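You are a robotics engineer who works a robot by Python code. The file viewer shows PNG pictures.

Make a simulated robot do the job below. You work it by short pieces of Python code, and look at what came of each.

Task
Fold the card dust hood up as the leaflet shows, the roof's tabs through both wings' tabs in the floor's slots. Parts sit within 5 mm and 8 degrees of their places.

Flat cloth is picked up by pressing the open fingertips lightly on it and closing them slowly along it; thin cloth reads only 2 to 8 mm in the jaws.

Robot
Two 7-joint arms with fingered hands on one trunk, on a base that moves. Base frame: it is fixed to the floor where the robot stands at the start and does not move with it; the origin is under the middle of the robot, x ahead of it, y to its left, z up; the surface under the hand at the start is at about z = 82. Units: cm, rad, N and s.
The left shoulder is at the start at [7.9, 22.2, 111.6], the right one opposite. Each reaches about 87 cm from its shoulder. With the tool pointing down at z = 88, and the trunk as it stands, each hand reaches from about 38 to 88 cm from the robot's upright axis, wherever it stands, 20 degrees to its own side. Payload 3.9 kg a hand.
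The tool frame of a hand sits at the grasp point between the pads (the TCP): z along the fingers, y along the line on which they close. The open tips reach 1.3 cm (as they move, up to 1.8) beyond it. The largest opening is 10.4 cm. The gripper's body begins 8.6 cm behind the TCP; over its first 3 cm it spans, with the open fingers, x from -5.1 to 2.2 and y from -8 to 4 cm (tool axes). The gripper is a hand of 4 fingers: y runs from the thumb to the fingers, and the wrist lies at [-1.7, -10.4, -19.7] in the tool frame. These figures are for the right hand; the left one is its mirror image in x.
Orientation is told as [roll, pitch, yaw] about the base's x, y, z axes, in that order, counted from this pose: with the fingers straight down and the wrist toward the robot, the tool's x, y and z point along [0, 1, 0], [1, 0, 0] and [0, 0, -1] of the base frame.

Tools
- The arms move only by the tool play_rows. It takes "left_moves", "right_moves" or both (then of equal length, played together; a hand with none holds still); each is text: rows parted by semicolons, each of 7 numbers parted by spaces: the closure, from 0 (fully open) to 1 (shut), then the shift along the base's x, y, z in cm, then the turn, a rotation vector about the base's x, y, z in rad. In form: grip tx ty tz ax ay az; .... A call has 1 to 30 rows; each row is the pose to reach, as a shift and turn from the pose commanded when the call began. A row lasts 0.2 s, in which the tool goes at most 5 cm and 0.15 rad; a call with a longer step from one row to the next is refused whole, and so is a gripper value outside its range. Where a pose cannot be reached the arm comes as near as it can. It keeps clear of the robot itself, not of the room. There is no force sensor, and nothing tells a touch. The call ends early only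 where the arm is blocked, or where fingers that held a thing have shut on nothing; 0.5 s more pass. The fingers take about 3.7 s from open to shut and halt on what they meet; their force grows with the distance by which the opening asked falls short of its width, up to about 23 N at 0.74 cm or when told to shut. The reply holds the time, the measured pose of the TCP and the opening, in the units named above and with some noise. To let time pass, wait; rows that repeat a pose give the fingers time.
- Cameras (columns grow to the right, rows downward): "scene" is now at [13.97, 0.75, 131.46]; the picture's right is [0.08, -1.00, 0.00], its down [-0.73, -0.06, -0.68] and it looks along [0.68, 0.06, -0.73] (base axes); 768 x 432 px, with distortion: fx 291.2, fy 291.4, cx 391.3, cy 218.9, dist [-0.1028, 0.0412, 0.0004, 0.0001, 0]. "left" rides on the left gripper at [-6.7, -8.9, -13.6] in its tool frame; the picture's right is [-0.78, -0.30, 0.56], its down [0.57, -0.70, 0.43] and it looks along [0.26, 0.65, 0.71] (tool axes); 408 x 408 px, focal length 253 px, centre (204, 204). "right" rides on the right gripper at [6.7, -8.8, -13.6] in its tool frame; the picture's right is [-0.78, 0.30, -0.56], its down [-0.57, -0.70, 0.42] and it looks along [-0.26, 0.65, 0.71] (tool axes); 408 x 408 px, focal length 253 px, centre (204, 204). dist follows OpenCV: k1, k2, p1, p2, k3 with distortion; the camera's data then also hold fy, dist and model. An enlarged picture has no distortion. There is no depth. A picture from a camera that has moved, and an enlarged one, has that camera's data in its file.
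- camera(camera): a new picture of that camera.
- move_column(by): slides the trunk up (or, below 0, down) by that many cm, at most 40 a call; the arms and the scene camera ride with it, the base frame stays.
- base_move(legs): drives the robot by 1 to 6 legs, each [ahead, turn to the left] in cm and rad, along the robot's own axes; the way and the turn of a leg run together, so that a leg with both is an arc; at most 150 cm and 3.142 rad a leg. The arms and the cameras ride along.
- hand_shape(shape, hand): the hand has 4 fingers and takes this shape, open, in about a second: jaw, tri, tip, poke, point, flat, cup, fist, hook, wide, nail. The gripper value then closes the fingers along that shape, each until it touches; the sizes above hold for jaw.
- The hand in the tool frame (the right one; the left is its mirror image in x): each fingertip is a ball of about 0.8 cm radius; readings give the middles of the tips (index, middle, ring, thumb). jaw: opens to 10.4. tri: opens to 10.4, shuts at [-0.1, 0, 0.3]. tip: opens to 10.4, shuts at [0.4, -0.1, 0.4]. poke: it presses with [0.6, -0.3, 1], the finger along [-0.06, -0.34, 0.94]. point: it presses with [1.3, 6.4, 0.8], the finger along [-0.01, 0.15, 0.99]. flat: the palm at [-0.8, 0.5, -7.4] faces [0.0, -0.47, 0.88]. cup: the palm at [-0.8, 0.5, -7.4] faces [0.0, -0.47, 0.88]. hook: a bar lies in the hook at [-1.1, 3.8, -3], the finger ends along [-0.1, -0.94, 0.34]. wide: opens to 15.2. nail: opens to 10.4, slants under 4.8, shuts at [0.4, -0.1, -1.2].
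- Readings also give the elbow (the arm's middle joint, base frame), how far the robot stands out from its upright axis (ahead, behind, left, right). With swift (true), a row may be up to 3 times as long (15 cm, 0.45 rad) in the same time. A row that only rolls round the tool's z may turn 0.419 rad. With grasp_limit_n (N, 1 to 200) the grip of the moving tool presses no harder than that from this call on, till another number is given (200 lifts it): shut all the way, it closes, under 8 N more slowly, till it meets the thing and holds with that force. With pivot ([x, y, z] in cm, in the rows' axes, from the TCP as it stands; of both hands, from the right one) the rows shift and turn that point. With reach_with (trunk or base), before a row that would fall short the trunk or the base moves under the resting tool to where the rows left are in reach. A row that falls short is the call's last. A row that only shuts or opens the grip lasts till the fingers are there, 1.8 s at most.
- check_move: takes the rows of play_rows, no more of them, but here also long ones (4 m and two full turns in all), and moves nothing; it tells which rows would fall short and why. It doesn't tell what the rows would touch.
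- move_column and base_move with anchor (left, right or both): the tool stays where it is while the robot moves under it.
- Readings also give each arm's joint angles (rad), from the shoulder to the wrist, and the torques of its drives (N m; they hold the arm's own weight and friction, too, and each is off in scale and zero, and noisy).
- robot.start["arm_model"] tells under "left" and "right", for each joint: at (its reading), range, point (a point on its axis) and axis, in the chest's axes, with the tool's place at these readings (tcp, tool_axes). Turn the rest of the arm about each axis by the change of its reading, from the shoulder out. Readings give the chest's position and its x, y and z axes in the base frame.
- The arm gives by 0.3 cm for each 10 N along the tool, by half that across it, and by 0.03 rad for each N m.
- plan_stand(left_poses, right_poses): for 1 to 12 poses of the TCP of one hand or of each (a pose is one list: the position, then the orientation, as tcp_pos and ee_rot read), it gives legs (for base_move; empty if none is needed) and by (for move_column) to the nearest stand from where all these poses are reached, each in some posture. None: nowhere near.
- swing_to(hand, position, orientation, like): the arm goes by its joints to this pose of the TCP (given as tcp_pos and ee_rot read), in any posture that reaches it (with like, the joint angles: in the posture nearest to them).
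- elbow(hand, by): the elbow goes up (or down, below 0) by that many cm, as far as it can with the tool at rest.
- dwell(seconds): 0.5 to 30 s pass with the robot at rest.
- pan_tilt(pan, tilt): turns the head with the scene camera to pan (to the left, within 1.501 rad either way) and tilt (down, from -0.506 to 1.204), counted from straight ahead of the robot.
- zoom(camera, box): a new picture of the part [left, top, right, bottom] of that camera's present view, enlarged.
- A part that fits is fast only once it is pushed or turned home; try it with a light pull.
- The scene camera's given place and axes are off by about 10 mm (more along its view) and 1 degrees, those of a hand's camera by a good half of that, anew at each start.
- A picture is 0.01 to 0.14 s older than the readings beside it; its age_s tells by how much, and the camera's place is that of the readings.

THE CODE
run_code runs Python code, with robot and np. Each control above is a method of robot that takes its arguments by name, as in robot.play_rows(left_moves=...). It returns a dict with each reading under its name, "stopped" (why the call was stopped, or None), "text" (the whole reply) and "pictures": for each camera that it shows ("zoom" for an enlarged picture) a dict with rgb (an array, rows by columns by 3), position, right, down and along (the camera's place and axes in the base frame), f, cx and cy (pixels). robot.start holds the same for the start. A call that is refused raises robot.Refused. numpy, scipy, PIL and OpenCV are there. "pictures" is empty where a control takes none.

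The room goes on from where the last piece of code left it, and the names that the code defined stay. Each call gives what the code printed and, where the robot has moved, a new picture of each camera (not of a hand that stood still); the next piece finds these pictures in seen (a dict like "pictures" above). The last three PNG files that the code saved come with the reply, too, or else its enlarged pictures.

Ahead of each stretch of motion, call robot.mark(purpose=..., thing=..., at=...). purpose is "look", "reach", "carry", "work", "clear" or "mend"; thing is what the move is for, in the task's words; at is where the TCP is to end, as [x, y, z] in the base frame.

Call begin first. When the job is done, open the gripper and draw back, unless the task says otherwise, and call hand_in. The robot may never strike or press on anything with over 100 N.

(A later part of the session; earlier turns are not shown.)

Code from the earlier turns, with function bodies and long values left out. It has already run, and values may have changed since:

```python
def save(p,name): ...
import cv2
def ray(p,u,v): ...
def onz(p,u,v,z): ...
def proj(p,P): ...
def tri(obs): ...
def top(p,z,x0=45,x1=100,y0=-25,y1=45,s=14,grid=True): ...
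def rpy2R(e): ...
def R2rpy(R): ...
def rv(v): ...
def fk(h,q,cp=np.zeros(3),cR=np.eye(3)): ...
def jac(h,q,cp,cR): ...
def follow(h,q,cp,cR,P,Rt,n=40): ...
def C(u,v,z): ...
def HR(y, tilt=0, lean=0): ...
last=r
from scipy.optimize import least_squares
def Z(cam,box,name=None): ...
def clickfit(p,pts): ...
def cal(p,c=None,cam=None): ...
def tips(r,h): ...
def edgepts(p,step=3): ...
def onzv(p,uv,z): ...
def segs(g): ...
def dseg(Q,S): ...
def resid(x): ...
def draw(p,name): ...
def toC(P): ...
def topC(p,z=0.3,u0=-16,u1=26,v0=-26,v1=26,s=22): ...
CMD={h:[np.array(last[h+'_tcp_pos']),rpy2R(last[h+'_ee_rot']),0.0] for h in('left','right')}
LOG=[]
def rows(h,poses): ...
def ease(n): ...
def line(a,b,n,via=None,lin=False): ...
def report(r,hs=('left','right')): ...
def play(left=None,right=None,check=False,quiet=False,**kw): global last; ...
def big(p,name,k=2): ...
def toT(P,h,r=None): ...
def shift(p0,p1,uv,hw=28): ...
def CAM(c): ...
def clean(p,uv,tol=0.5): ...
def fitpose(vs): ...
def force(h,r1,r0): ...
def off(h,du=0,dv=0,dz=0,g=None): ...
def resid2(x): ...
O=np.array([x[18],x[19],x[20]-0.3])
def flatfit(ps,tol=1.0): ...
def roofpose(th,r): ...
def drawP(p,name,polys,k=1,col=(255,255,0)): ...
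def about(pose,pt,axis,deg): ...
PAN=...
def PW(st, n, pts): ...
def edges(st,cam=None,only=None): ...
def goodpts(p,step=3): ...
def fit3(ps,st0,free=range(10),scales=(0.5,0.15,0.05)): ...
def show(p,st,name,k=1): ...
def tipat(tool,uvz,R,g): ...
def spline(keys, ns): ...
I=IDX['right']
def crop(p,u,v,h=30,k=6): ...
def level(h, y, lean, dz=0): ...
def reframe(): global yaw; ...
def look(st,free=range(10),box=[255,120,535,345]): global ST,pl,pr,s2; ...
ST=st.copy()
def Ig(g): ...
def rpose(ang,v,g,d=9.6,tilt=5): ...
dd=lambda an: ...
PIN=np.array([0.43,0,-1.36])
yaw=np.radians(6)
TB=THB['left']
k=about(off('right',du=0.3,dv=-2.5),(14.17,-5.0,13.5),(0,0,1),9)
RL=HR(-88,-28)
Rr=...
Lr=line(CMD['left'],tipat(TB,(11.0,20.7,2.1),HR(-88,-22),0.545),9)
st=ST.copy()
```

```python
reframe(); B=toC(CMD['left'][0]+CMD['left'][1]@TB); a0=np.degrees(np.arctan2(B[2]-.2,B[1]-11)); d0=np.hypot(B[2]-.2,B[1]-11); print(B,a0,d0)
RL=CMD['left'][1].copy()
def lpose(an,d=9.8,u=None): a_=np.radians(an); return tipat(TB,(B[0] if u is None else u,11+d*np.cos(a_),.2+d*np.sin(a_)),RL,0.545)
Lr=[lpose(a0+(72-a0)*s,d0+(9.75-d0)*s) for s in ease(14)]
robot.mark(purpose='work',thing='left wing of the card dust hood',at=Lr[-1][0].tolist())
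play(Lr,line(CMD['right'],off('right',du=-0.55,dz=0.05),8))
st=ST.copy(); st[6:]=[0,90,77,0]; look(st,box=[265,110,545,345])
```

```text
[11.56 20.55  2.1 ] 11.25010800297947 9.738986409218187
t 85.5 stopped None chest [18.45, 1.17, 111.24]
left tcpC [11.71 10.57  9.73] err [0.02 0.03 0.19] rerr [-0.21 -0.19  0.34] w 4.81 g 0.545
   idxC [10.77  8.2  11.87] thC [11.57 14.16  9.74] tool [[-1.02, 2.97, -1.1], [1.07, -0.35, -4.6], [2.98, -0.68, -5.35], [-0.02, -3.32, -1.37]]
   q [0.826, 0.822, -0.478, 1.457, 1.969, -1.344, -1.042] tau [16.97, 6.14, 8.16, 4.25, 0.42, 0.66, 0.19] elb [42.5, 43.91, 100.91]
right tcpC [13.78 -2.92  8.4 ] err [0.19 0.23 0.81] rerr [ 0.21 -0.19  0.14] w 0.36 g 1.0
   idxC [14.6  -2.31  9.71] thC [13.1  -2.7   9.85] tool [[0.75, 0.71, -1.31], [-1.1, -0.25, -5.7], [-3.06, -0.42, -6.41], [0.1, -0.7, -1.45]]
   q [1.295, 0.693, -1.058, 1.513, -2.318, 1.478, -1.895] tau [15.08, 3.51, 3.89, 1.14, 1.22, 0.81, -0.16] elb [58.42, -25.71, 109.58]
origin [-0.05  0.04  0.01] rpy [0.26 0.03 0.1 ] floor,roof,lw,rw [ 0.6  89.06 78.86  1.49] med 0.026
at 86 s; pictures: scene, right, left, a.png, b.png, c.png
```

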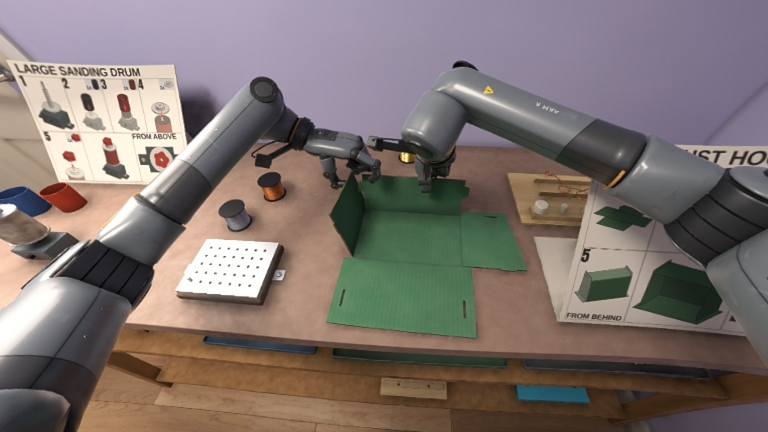

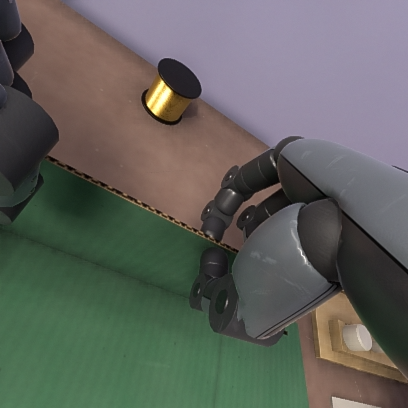

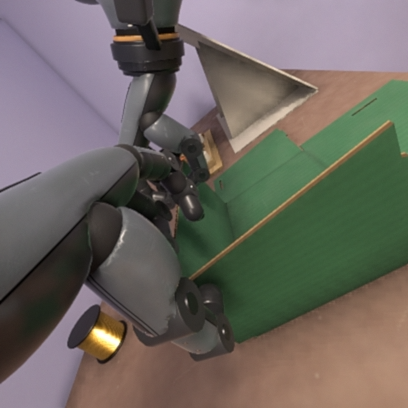

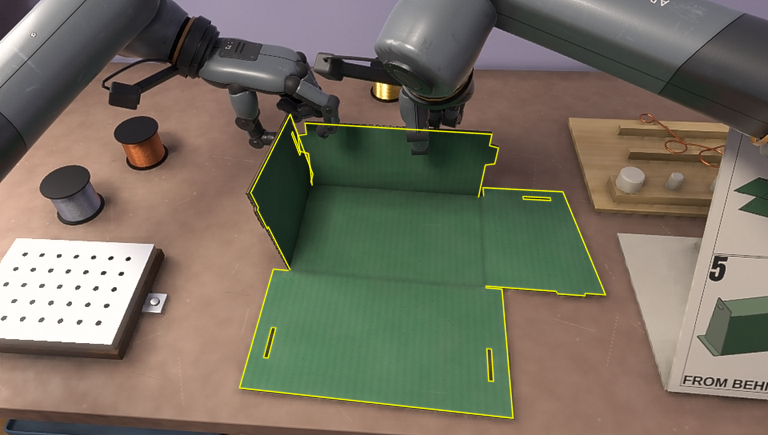

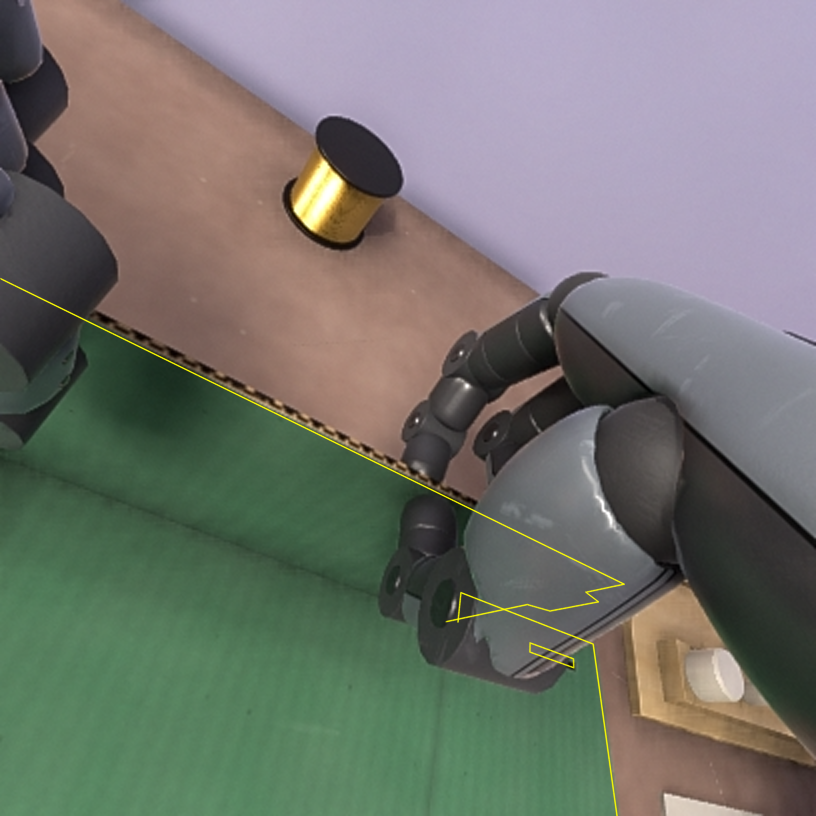

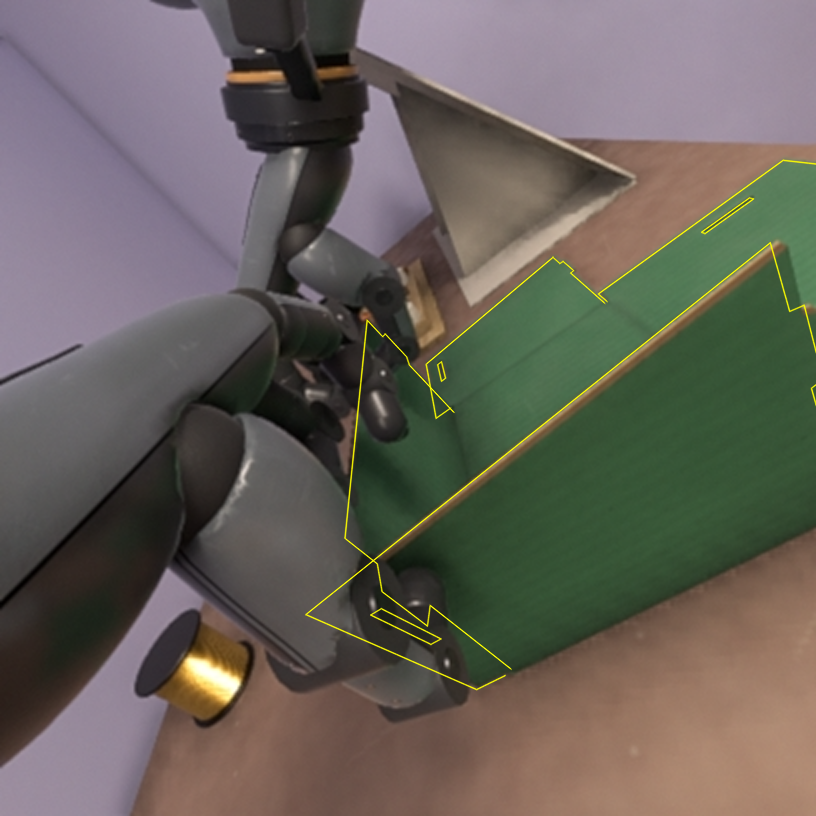

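```python
def enh(p,gam=0.6):
    q=dict(p); im=p['rgb'].astype(float); im=(im/np.percentile(im,99.5)).clip(0,1)**gam*255; q['rgb']=im.astype(np.uint8); return q
a=Z('scene',[335,168,385,214]); big(enh(a),'a.png',2); show(enh(a),ST,'b.png',2)
sa=Z('scene',[320,165,480,265]); sb=Z('scene',[320,200,540,345]); st=fit3([sa,sb,a],ST)
```

```text
origin [-0.07  0.02  0.03] rpy [0.08 0.23 0.08] floor,roof,lw,rw [ 0.43 88.5  78.04  1.34] med 0.016
at 86 s; pictures: a.png, b.png
```

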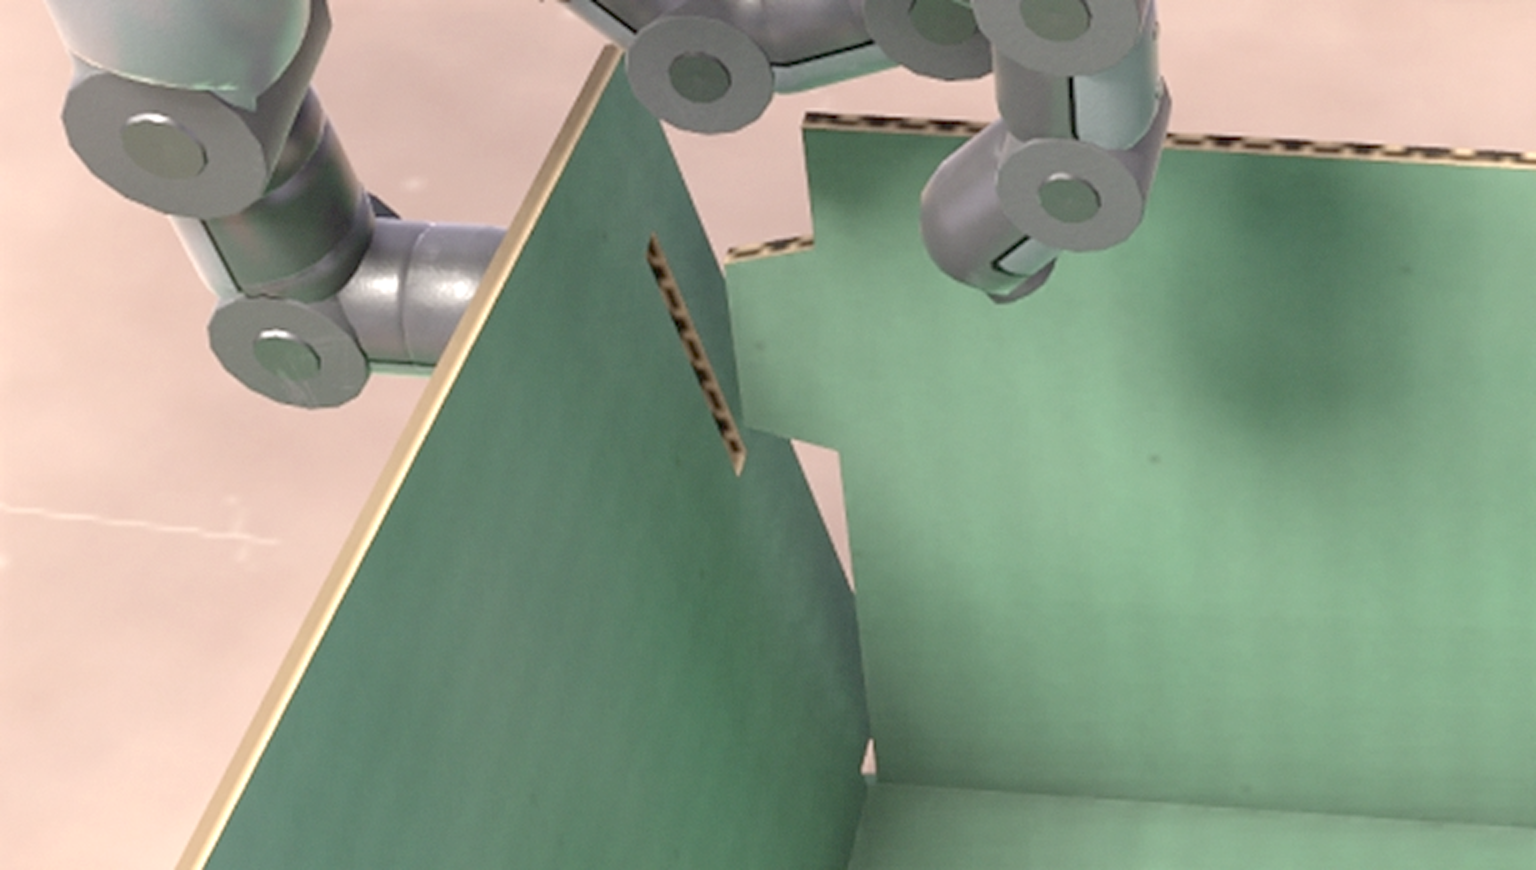

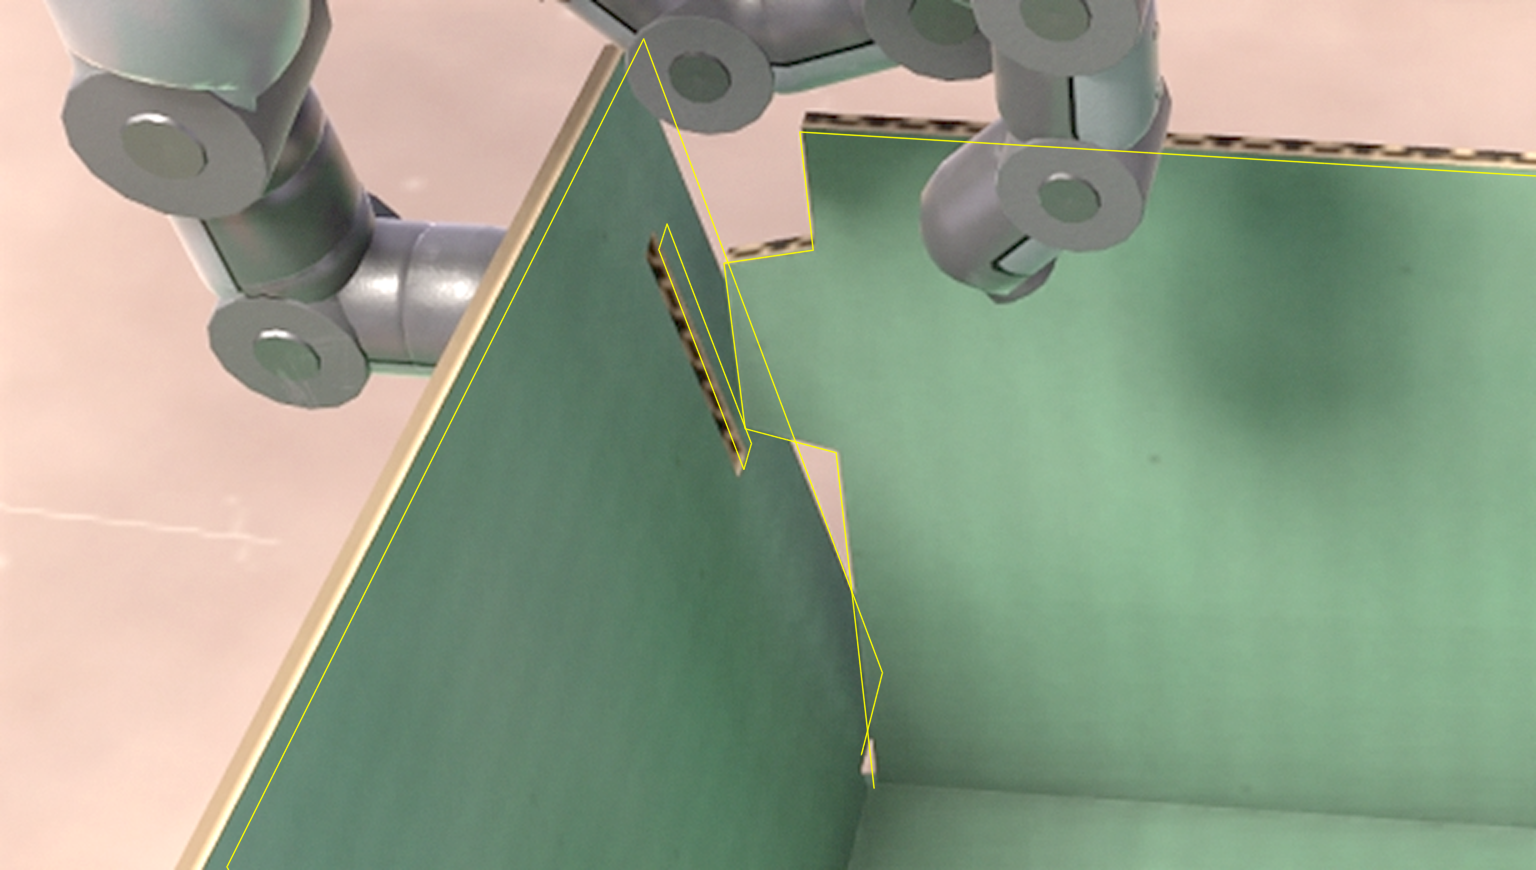

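```python
def ptfit(obs,st0,free):
    def f(y):
        s=st0.copy(); s[free]=y; return np.concatenate([proj(cal(p),PW(s,n,[pt]))[0]-np.array(uv) for p,n,pt,uv in obs])
    r=least_squares(f,st0[free]); s=st0.copy(); s[free]=r.x; print('origin',toC(s[:3]),s[3:],'res',r.fun.round(1)); return s
h2=lambda u,v:((u+.5)/2-.5,(v+.5)/2-.5)
obs=[(a,'roof',(23.99,10.8,.3),h2(803,127)),(a,'roof',(22.32,10.8,.3),h2(815,249)),(a,'roof',(22.05,11.86,.3),h2(727,264)),(a,'roof',(19.58,11.86,.3),h2(746,427)),(a,'roof',(19.3,10.8,.3),h2(839,452)),
(a,'lw',(15.28,21.39,.3),h2(624,47)),(a,'lw',(14.07,19.68,.3),h2(654,232)),(a,'lw',(13.61,19.68,.3),h2(647,257)),(a,'lw',(14.07,16.34,.3),h2(746,452)),(a,'lw',(13.61,16.34,.3),h2(739,477))]
s=ptfit(obs,st,[0,1,7,8])
```

```text
origin [-0.12  0.    0.03] [ 0.08  0.23  5.33  0.43 88.06 77.76  1.34] res [-0.1  0.5  0.5 -0.5 -0.  -1.3  0.9  1.3 -0.2  0.8  1.7  0.  -0.1 -0.2 -0.8  0.1 -0.9 -0.6 -1.2 -0.2]
at 86 s; pictures: none, as the robot has not moved
```

```python
Lr=[lpose(72+7*s) for s in ease(7)**1.5]
robot.mark(purpose='work',thing='left wing of the card dust hood',at=Lr[-1][0].tolist())
play(Lr,line(CMD['right'],off('right',du=-0.33),2))
print(force('left',LOG[-1][0],LOG[-2][0]))
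a=Z('scene',[335,168,385,214]); big(enh(a),'a.png',2); s2=Z('scene',[265,110,545,345]); show(s2,st,'b.png')
```

```text
t 87.3 stopped None chest [18.46, 1.14, 111.24]
left tcpC [11.72  9.47 10.06] err [0.03 0.08 0.17] rerr [-0.21 -0.19  0.34] w 4.7 g 0.545
   idxC [10.78  7.1  12.2 ] thC [11.57 12.94  9.96] tool [[-1.02, 2.97, -1.1], [1.07, -0.35, -4.6], [2.98, -0.68, -5.35], [-0.03, -3.25, -1.22]]
   q [0.833, 0.81, -0.487, 1.47, 1.957, -1.33, -1.019] tau [17.94, 5.12, 8.11, 4.39, 0.54, 0.73, 0.24] elb [42.99, 43.66, 101.41]
right tcpC [13.32 -3.03  8.31] err [0.07 0.12 0.72] rerr [ 0.47 -0.5   0.08] w 0.37 g 1.0
   idxC [14.14 -2.43  9.63] thC [12.64 -2.82  9.75] tool [[0.75, 0.71, -1.31], [-1.1, -0.25, -5.7], [-3.06, -0.42, -6.41], [0.1, -0.7, -1.45]]
   q [1.292, 0.7, -1.059, 1.534, -2.325, 1.48, -1.878] tau [15.6, 3.67, 3.81, 1.58, 1.37, 0.54, -0.07] elb [58.49, -26.08, 109.1]
[ 0.21 -1.27  0.31]
at 87 s; pictures: scene, right, left, a.png, b.png
```

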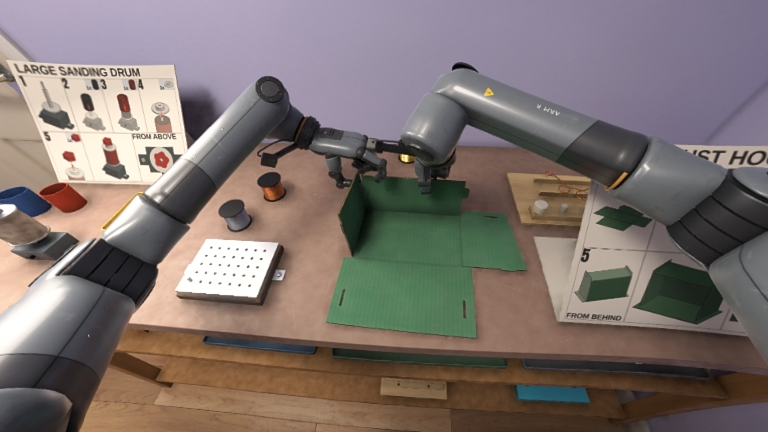

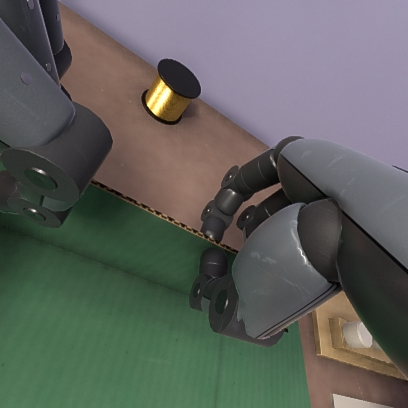

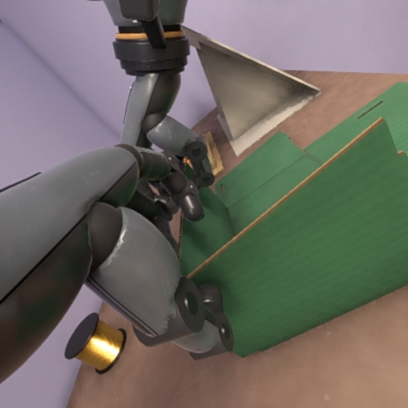

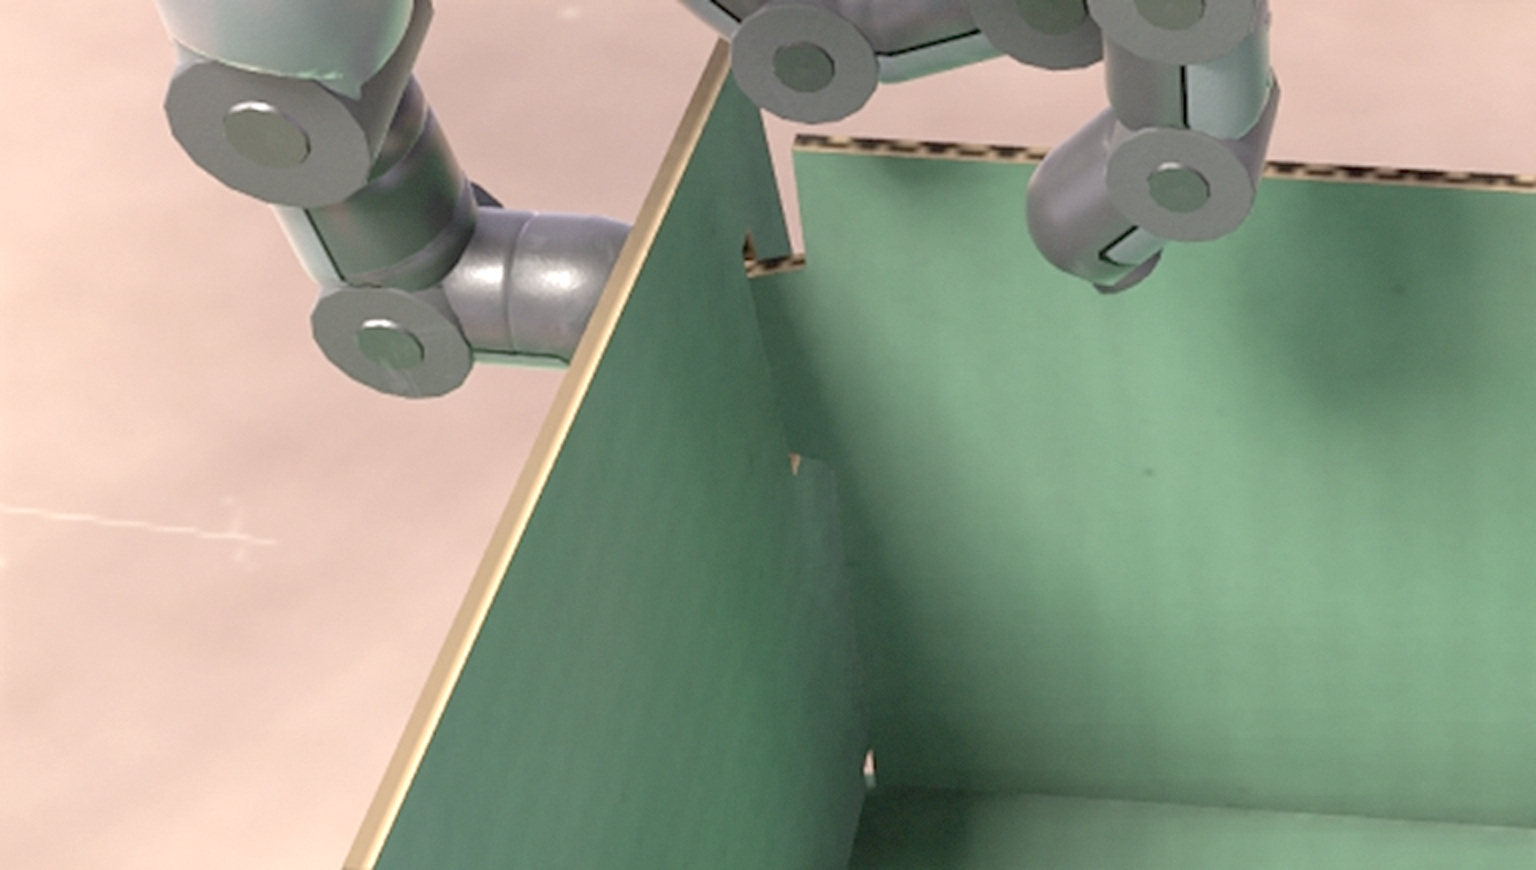

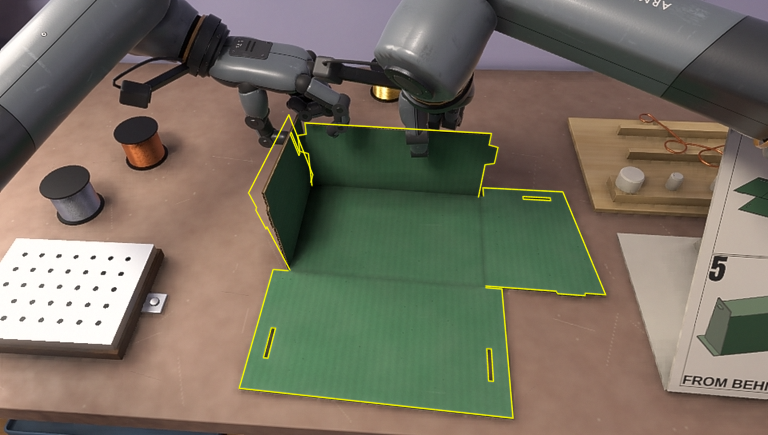

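```python
Lr=[lpose(79+9*s) for s in ease(6)]
robot.mark(purpose='work',thing='left wing of the card dust hood',at=Lr[-1][0].tolist())
play(Lr,quiet=True); report(last)
print(force('left',LOG[-1][0],LOG[-3][0]),force('right',LOG[-1][0],LOG[-2][0]))
a=Z('scene',[335,168,385,214]); big(enh(a),'a.png',2); s2=Z('scene',[265,110,545,345]); st[7:9]=90; ST=fit3([s2,Z('scene',[320,165,480,265])],st); show(s2,ST,'b.png')
```

```text
t 89.0 stopped None chest [18.41, 1.22, 111.24]
left tcpC [11.76  8.22 10.25] err [0.06 0.36 0.19] rerr [ 0.25 -0.13  0.22] w 4.78 g 0.545
   idxC [10.81  5.84 12.37] thC [11.59 11.84 10.08] tool [[-1.02, 2.97, -1.1], [1.07, -0.35, -4.6], [2.98, -0.68, -5.35], [-0.05, -3.42, -1.19]]
   q [0.846, 0.794, -0.499, 1.48, 1.936, -1.318, -0.995] tau [18.31, 0.29, 6.5, 6.5, 1.7, 1.48, 0.24] elb [43.11, 43.29, 101.09]
right tcpC [13.33 -3.07  8.31] err [0.07 0.08 0.72] rerr [ 0.35 -0.61  0.02] w 0.37 g 1.0
   idxC [14.15 -2.47  9.63] thC [12.64 -2.85  9.75] tool [[0.75, 0.71, -1.31], [-1.1, -0.25, -5.7], [-3.06, -0.42, -6.41], [0.1, -0.7, -1.45]]
   q [1.292, 0.702, -1.059, 1.536, -2.325, 1.48, -1.878] tau [16.38, 1.49, 4.11, 2.89, 1.99, 0.04, -0.02] elb [58.33, -25.89, 109.36]
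[  1.01 -10.72  -1.95] [-1.55  3.15  0.53]
origin [-0.05  0.01  0.02] rpy [-0.02  0.2   0.07] floor,roof,lw,rw [ 0.34 91.   90.91  0.95] med 0.017
at 89 s; pictures: scene, left, a.png, b.png
```

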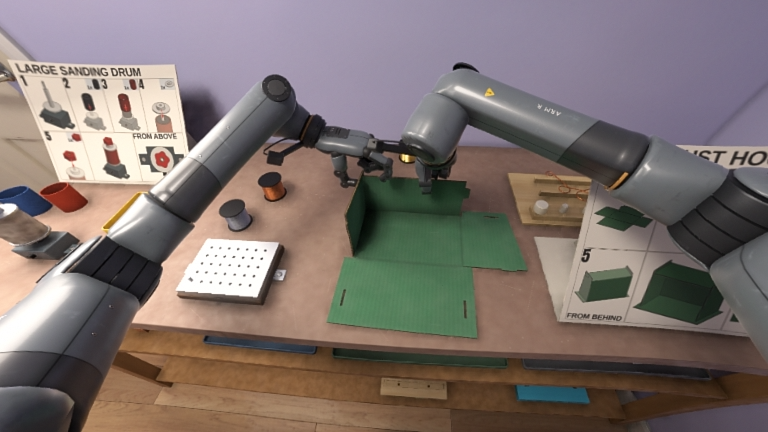

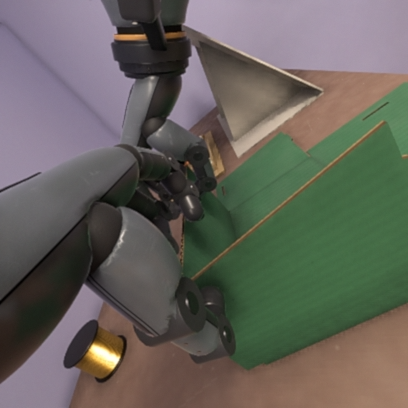

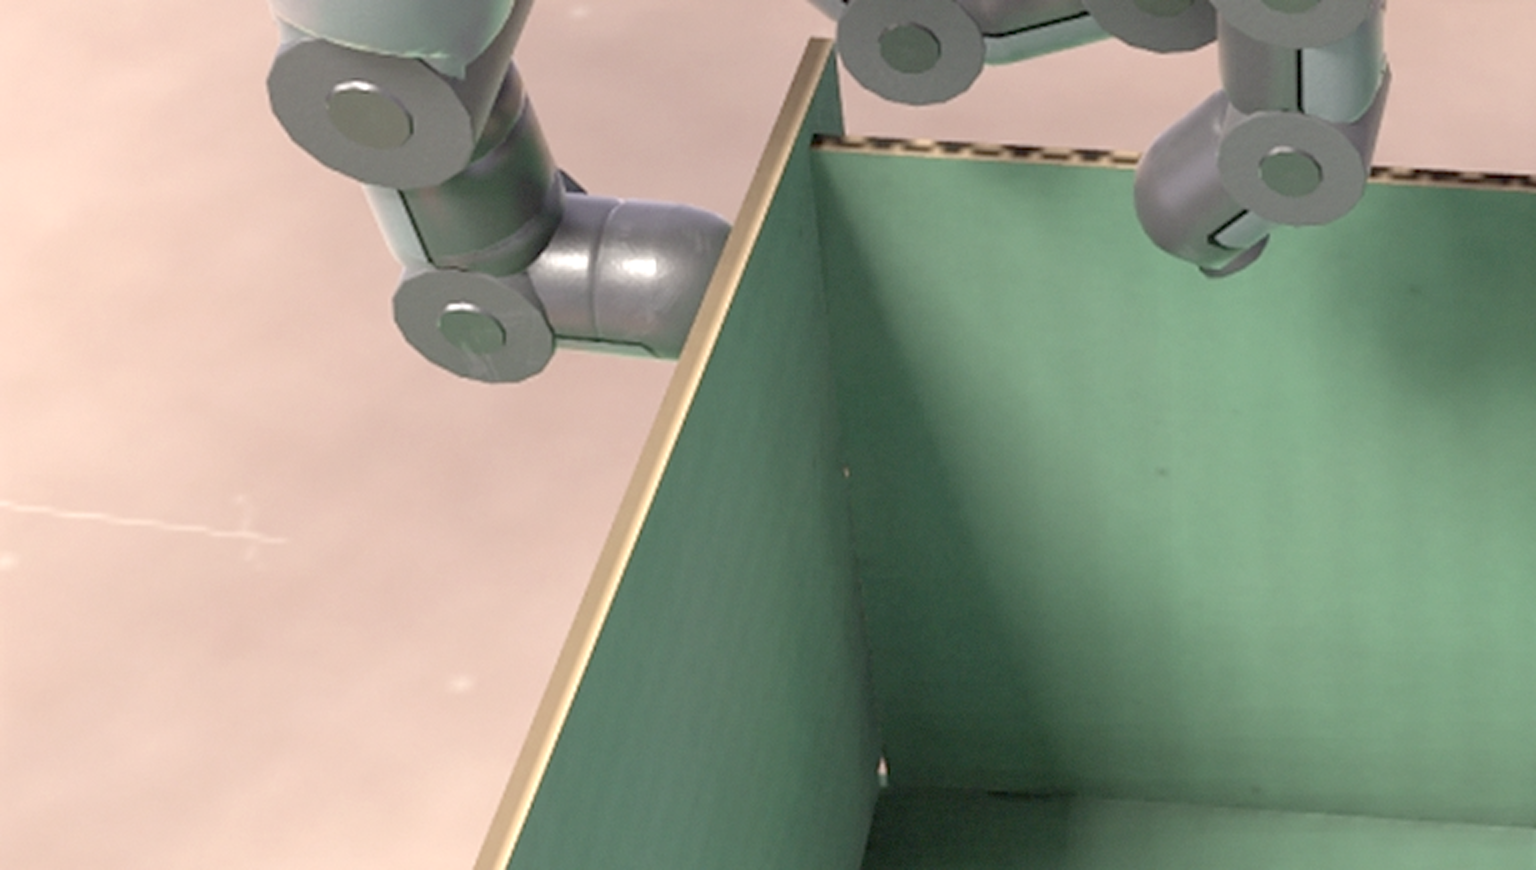

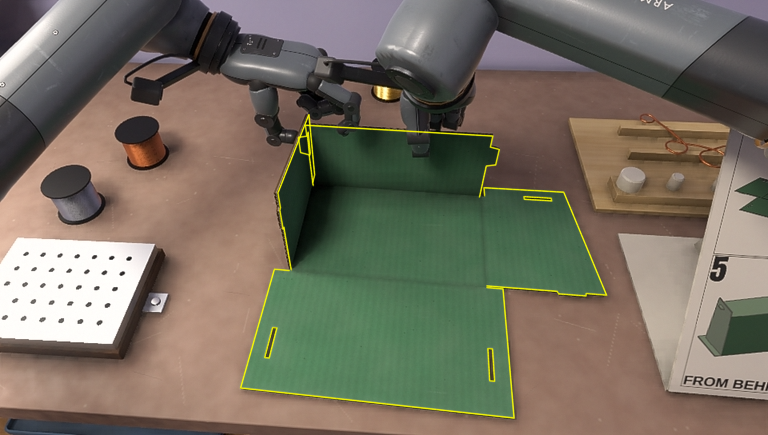

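```python
Lr=[lpose(88-8.5*s) for s in ease(4)]
robot.mark(purpose='clear',thing='left wing of the card dust hood',at=Lr[-1][0].tolist())
play(Lr)
a=Z('scene',[335,168,385,214]); big(enh(a),'a.png',2); s2=Z('scene',[265,110,545,345]); ST=fit3([s2,Z('scene',[320,165,480,265])],ST); show(s2,ST,'b.png'); big(enh(Z('left',[150,240,290,380])),'c.png')
```

```text
t 91.0 stopped None chest [18.56, 1.05, 111.47]
left tcpC [11.68  9.62  9.87] err [-0.01  0.31 -0.04] rerr [ 0.07 -0.15 -0.12] w 4.74 g 0.545
   idxC [10.72  7.25 12.  ] thC [11.57 13.07  9.87] tool [[-1.02, 2.97, -1.1], [1.07, -0.35, -4.6], [2.98, -0.68, -5.35], [-0.02, -3.2, -1.29]]
   q [0.838, 0.819, -0.497, 1.468, 1.969, -1.328, -1.031] tau [17.27, 5.81, 8.16, 3.66, 0.41, 0.6, 0.14] elb [43.06, 43.71, 101.29]
origin [-0.06 -0.16  0.06] rpy [-0.1   0.21  0.14] floor,roof,lw,rw [ 0.34 91.02 90.87  0.88] med 0.014
at 91 s; pictures: scene, left, a.png, b.png, c.png
```

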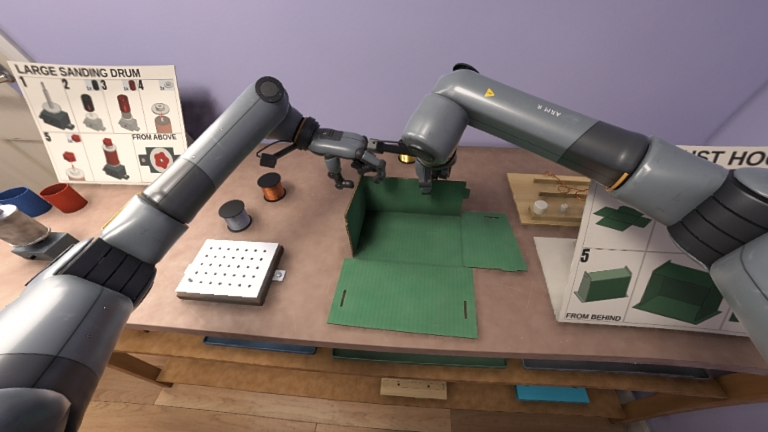

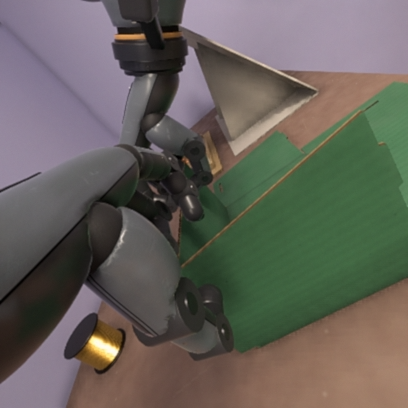

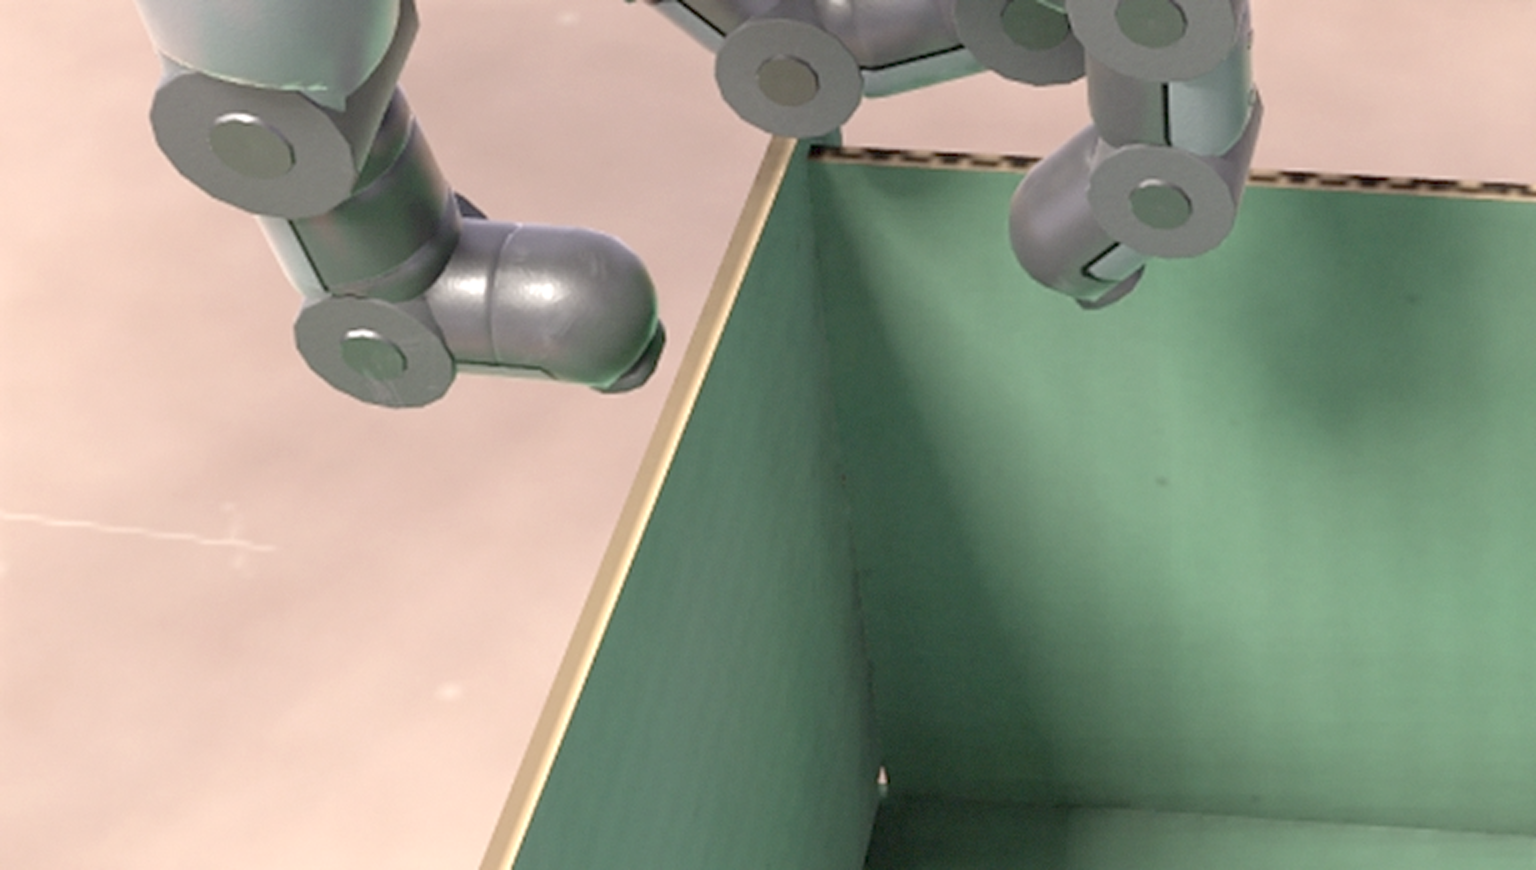

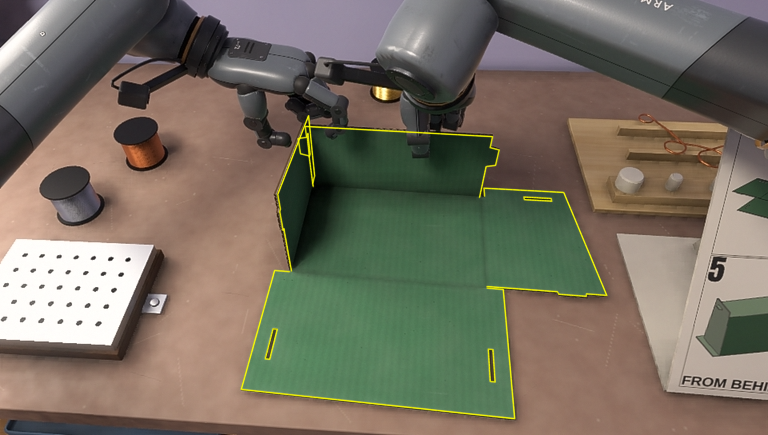

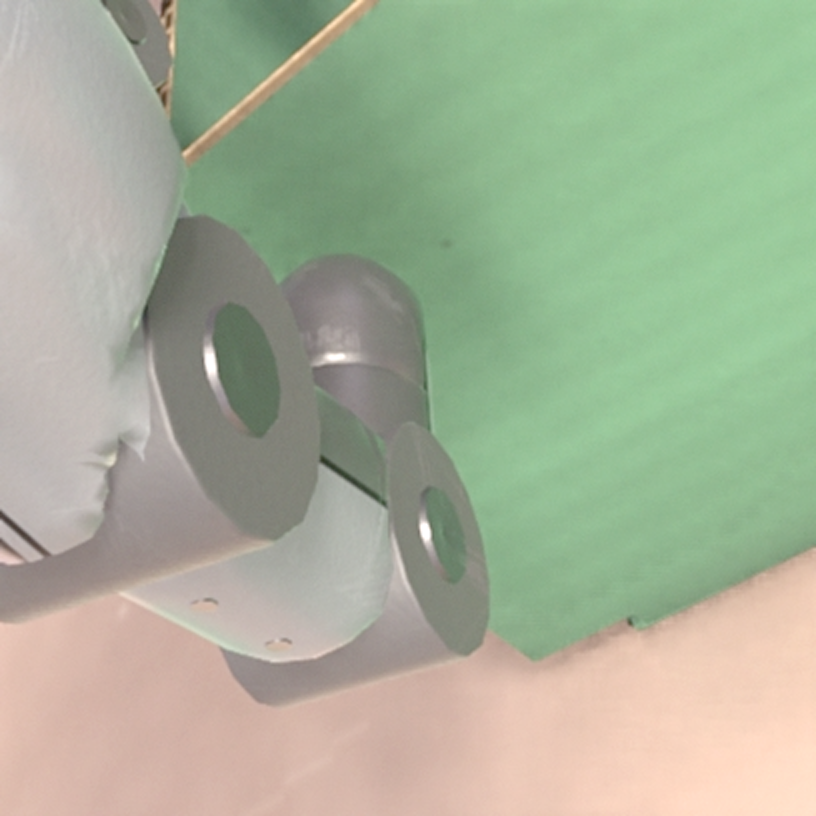

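```python
ST[2]=O[2]+0.05; ST[3:5]=0; ST[6]=0; ST[9]=0; reframe(); print(O,np.degrees(yaw))
def caps(h,g):
    dy=-5.0*(g-0.58)
    J=dict(iM=(1.1,2.3,-8),iP=(1.15,5.35+dy*.7,-4.07),iD=(1.0,4.25+dy,-1.8),iT=(1.0,2.85+dy,-1.2),mM=(-1.2,2.4,-8),mP=(-1.2,3.27,-2.93),mD=(-1.2,.31,-2.98),mT=(-1.1,-.35,-4.55),rM=(-3.6,2.2,-8.3),rP=(-3.4,3,-3.5),rD=(-3.1,0,-3.8),tT=(.07,-2.98-dy,-1.23),tD=(-.2,-5.05-dy,-1.75),tM=(0,-4.65-dy*.6,-5),tB=(0,-3.3,-9.5),P=(-1.3,-1.5,-11),F=(-1.7,-7.1,-15.3),W=(-1.7,-10.4,-19.7),K=(7,-9.5,-14.4))
    J={k:np.array(v)*([1,1,1] if h=='right' else [-1,1,1]) for k,v in J.items()}
    L=[('iM','iP',1.05),('iP','iD',.9),('iD','iT',.8),('mM','mP',1.0),('mP','mD',.9),('mD','mT',.85),('rM','rP',1.1),('rP','rD',.9),('tT','tD',.95),('tD','tM',1.1),('tM','tB',1.8),('mM','P',2.2),('P','F',3.2),('F','W',4.5),('K','K',2.2)]
    return [(a+b,np.linspace(J[a],J[b],9),r) for a,b,r in L]
def handpts(h,pose): return [(n,pose[0]+P@pose[1].T,r) for n,P,r in caps(h,min(pose[2],.97))]
POLY={'back':[(-.2,11),(13.82,11),(13.82,-11),(-.2,-11)],**{n:PAN[n][0] for n in PAN}}
def cardclear(h,pose,st,top=3):
    out=[]
    for n,poly in POLY.items():
        o,ex,ey,ez=PW(st,n,[(0,0,.16),(1,0,.16),(0,1,.16),(0,0,1.16)]); M=np.stack([ex-o,ey-o,ez-o],1); cp=np.array(poly,np.float32)
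        for nm,P,r in handpts(h,pose):
            Q=(P-o)@M; d=min(np.hypot(max(0,-cv2.pointPolygonTest(cp,(float(q[0]),float(q[1])),True)),max(0,abs(q[2])-.14)) for q in Q)-r; out.append((round(float(d),2),nm,n))
    return sorted(out)[:top]
def handhand(pl_,pr_): return min((round(float(np.linalg.norm(A[:,None]-B_[None],axis=2).min()-ra-rb),1),na,nb) for na,A,ra in handpts('left',pl_) for nb,B_,rb in handpts('right',pr_))
e_=rv([0,0,0.14])@[0,-45,0]; LF=np.array([np.array([58.2,-18.6,81.8])*(1-s)+np.array([72.8,-16.3,108])*s+e_*t for s in np.linspace(0,1,16) for t in np.linspace(0,1,24)])
def armclear(q,cp,cR,h='right'):
    _,_,pts,ax=fk(h,q,cp,cR); a5=ax[4]*np.sign(ax[4]@(pts[5]-pts[4])); f0=pts[4]+a5*((pts[3]-pts[4])@a5); f1=pts[4]+a5*((pts[5]-pts[4])@a5)
    return [round(float(np.linalg.norm(np.linspace(a,b,15)[:,None]-LF[None],axis=2).min()-r),1) for a,b,r in((pts[3],f0,6.5),(f0,f1,4.5),(f1,pts[5],5),(pts[5],pts[6],5))]
cp=np.array(last['chest position']);cR=np.array(last['chest axes']).T
print('past',[min(armclear(r['right_joint angles'],cp,cR)) for r,_ in LOG])
Os,ys=O.copy(),yaw
for oy,yw in((15,5),(16,12)):
  O[:2]=[68,oy]; yaw=np.radians(yw)
  for Y,T in((-45,28),(-60,28)):
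    print('--',oy,yw,Y,T); q=last['right_joint angles']
    for nm,ball,st in(('out',(11,-23.3,2.6),np.r_[C(0,0,1.9),0,-8,yw,0,90,90,0]),('in',(11,-21.2,2.35),np.r_[C(0,0,1.9),0,-8,yw,0,90,90,0]))+tuple((str(a),(11,-11-10.2*np.cos(np.radians(a-5.4)),.2+10.2*np.sin(np.radians(a-5.4))),np.r_[C(0,0,.04),0,0,yw,0,90,90,a]) for a in(18,40,65,90)):
        p=tipat(I,ball,HR(Y,T),.58); q,e,pts=follow('right',q,cp,cR,p[0],p[1],20)
        print(nm,cardclear('right',p,st),handhand(tipat(PIN*[-1,1,1],(13.8,5,9.6+(3.8 if st[4] else 0)),HR(10),1),p),armclear(q,cp,cR),q,round(e,1))
O[:]=Os; yaw=ys
```

```text
[66.5   8.97 81.72] 5.383203609291856
past [-0.5, -0.8, -0.7, -0.7, -1.0, -1.2, -0.8, -1.2, 0.8, 0.8, 0.8, 0.8, -0.1, -0.1, -0.5, 1.8, 1.4, 2.0, 4.4, 4.2, 3.9, 4.9, 4.5, 4.6, 2.5, 2.6, 2.8, 2.8, 2.8]
-- 15 5 -45 28
out [(0.74, 'iDiT', 'rw'), (1.25, 'tTtD', 'rw'), (1.59, 'mPmD', 'rw')] (11.1, 'KK', 'KK') [8.3, -3.8, 4.2, 4.9] [ 1.04  0.9  -0.9   1.41 -1.97  1.63 -1.68] 0.0
in [(0.09, 'mPmD', 'rw'), (0.3, 'iDiT', 'rw'), (0.43, 'iPiD', 'rw')] (9.5, 'KK', 'KK') [7.4, -3.7, 5.7, 6.8] [ 1.06  0.85 -0.92  1.4  -1.99  1.63 -1.65] 0.0
18 [(0.01, 'iDiT', 'rw'), (0.09, 'mPmD', 'rw'), (0.36, 'iPiD', 'rw')] (8.0, 'KK', 'KK') [7.3, -3.6, 5.8, 7.0] [ 1.07  0.84 -0.92  1.39 -1.99  1.64 -1.64] 0.0
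40 [(0.02, 'iDiT', 'rw'), (0.24, 'mPmD', 'rw'), (0.34, 'mDmT', 'rw')] (6.4, 'KK', 'KK') [7.1, -2.9, 7.4, 8.2] [ 1.13  0.82 -0.9   1.39 -1.97  1.7  -1.62] 0.0
65 [(0.02, 'iDiT', 'rw'), (0.63, 'mPmD', 'rw'), (0.68, 'mDmT', 'rw')] (4.8, 'KK', 'KK') [6.2, -0.8, 10.8, 11.1] [ 1.21  0.75 -0.9   1.35 -1.96  1.76 -1.58] 0.0
90 [(0.02, 'iDiT', 'rw'), (1.0, 'iPiD', 'rw'), (1.17, 'mPmD', 'rw')] (3.9, 'KK', 'FW') [5.2, 0.5, 14.8, 15.1] [ 1.28  0.65 -0.91  1.28 -1.97  1.79 -1.54] 0.0
-- 15 5 -60 28
out [(0.74, 'iDiT', 'rw'), (1.13, 'tTtD', 'rw'), (1.21, 'mPmD', 'rw')] (12.3, 'KK', 'FW') [7.5, -3.4, 5.0, 5.9] [ 1.04  0.85 -0.87  1.4  -2.01  1.69 -1.42] 0.0
in [(-0.14, 'mPmD', 'rw'), (0.15, 'mMmP', 'rw'), (0.3, 'iDiT', 'rw')] (10.3, 'KK', 'FW') [6.6, -3.4, 6.5, 7.8] [ 1.06  0.8  -0.89  1.38 -2.02  1.7  -1.39] 0.0
18 [(-0.19, 'mPmD', 'rw'), (0.01, 'iDiT', 'rw'), (0.4, 'mMmP', 'rw')] (9.4, 'KK', 'KK') [6.5, -3.6, 6.7, 8.1] [ 1.06  0.8  -0.89  1.37 -2.02  1.7  -1.38] 0.0
40 [(-0.06, 'mPmD', 'rw'), (0.02, 'iDiT', 'rw'), (0.34, 'mDmT', 'rw')] (8.0, 'KK', 'KK') [6.3, -3.0, 8.2, 9.2] [ 1.12  0.78 -0.87  1.37 -2.    1.77 -1.36] 0.0
65 [(0.02, 'iDiT', 'rw'), (0.3, 'mPmD', 'rw'), (0.39, 'mDmT', 'rw')] (6.4, 'KK', 'FW') [5.6, -1.1, 11.7, 11.9] [ 1.2   0.71 -0.87  1.33 -1.99  1.82 -1.33] 0.0
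90 [(0.02, 'iDiT', 'rw'), (0.79, 'mPmD', 'rw'), (0.84, 'mDmT', 'rw')] (3.1, 'KK', 'FW') [4.6, 0.5, 15.7, 16.0] [ 1.27  0.6  -0.88  1.25 -2.    1.85 -1.29] 0.0
-- 16 12 -45 28
out [(0.74, 'iDiT', 'rw'), (1.25, 'tTtD', 'rw'), (1.59, 'mPmD', 'rw')] (11.1, 'KK', 'KK') [6.7, -3.4, 7.5, 8.2] [ 1.11  0.79 -0.93  1.25 -1.99  1.6  -1.84] 0.0
in [(0.09, 'mPmD', 'rw'), (0.3, 'iDiT', 'rw'), (0.43, 'iPiD', 'rw')] (9.5, 'KK', 'KK') [6.0, -3.4, 8.7, 9.8] [ 1.13  0.75 -0.94  1.24 -2.01  1.6  -1.8 ] 0.0
18 [(0.01, 'iDiT', 'rw'), (0.09, 'mPmD', 'rw'), (0.36, 'iPiD', 'rw')] (8.0, 'KK', 'KK') [5.9, -3.3, 8.9, 10.0] [ 1.13  0.74 -0.94  1.24 -2.01  1.61 -1.8 ] 0.0
40 [(0.02, 'iDiT', 'rw'), (0.24, 'mPmD', 'rw'), (0.34, 'mDmT', 'rw')] (6.4, 'KK', 'KK') [5.9, -3.1, 10.2, 11.1] [ 1.19  0.73 -0.92  1.25 -1.99  1.67 -1.78] 0.0
65 [(0.02, 'iDiT', 'rw'), (0.63, 'mPmD', 'rw'), (0.68, 'mDmT', 'rw')] (4.8, 'KK', 'KK') [5.4, -0.8, 13.2, 13.7] [ 1.26  0.67 -0.92  1.22 -1.98  1.73 -1.74] 0.0
90 [(0.02, 'iDiT', 'rw'), (1.0, 'iPiD', 'rw'), (1.17, 'mPmD', 'rw')] (3.9, 'KK', 'FW') [4.8, 0.9, 16.9, 17.5] [ 1.32  0.57 -0.92  1.16 -1.98  1.75 -1.69] 0.0
-- 16 12 -60 28
out [(0.74, 'iDiT', 'rw'), (1.13, 'tTtD', 'rw'), (1.21, 'mPmD', 'rw')] (12.3, 'KK', 'FW') [6.1, -3.7, 8.2, 9.1] [ 1.11  0.75 -0.9   1.24 -2.03  1.66 -1.57] 0.0
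in [(-0.14, 'mPmD', 'rw'), (0.15, 'mMmP', 'rw'), (0.3, 'iDiT', 'rw')] (10.3, 'KK', 'FW') [5.4, -3.6, 9.5, 10.7] [ 1.12  0.71 -0.91  1.23 -2.04  1.66 -1.54] 0.0
18 [(-0.19, 'mPmD', 'rw'), (0.01, 'iDiT', 'rw'), (0.4, 'mMmP', 'rw')] (9.4, 'KK', 'KK') [5.3, -3.5, 9.6, 10.9] [ 1.12  0.7  -0.91  1.23 -2.04  1.67 -1.54] 0.0
40 [(-0.06, 'mPmD', 'rw'), (0.02, 'iDiT', 'rw'), (0.34, 'mDmT', 'rw')] (8.0, 'KK', 'KK') [5.4, -2.9, 11.0, 12.0] [ 1.18  0.69 -0.89  1.23 -2.02  1.73 -1.52] 0.0
65 [(0.02, 'iDiT', 'rw'), (0.3, 'mPmD', 'rw'), (0.39, 'mDmT', 'rw')] (6.4, 'KK', 'FW') [4.9, -0.8, 14.1, 14.5] [ 1.26  0.63 -0.89  1.2  -2.02  1.79 -1.48] 0.0
90 [(0.02, 'iDiT', 'rw'), (0.79, 'mPmD', 'rw'), (0.84, 'mDmT', 'rw')] (3.1, 'KK', 'FW') [4.3, 1.2, 17.8, 18.3] [ 1.32  0.53 -0.89  1.13 -2.02  1.81 -1.43] 0.0
at 91 s; pictures: none, as the robot has not moved
```

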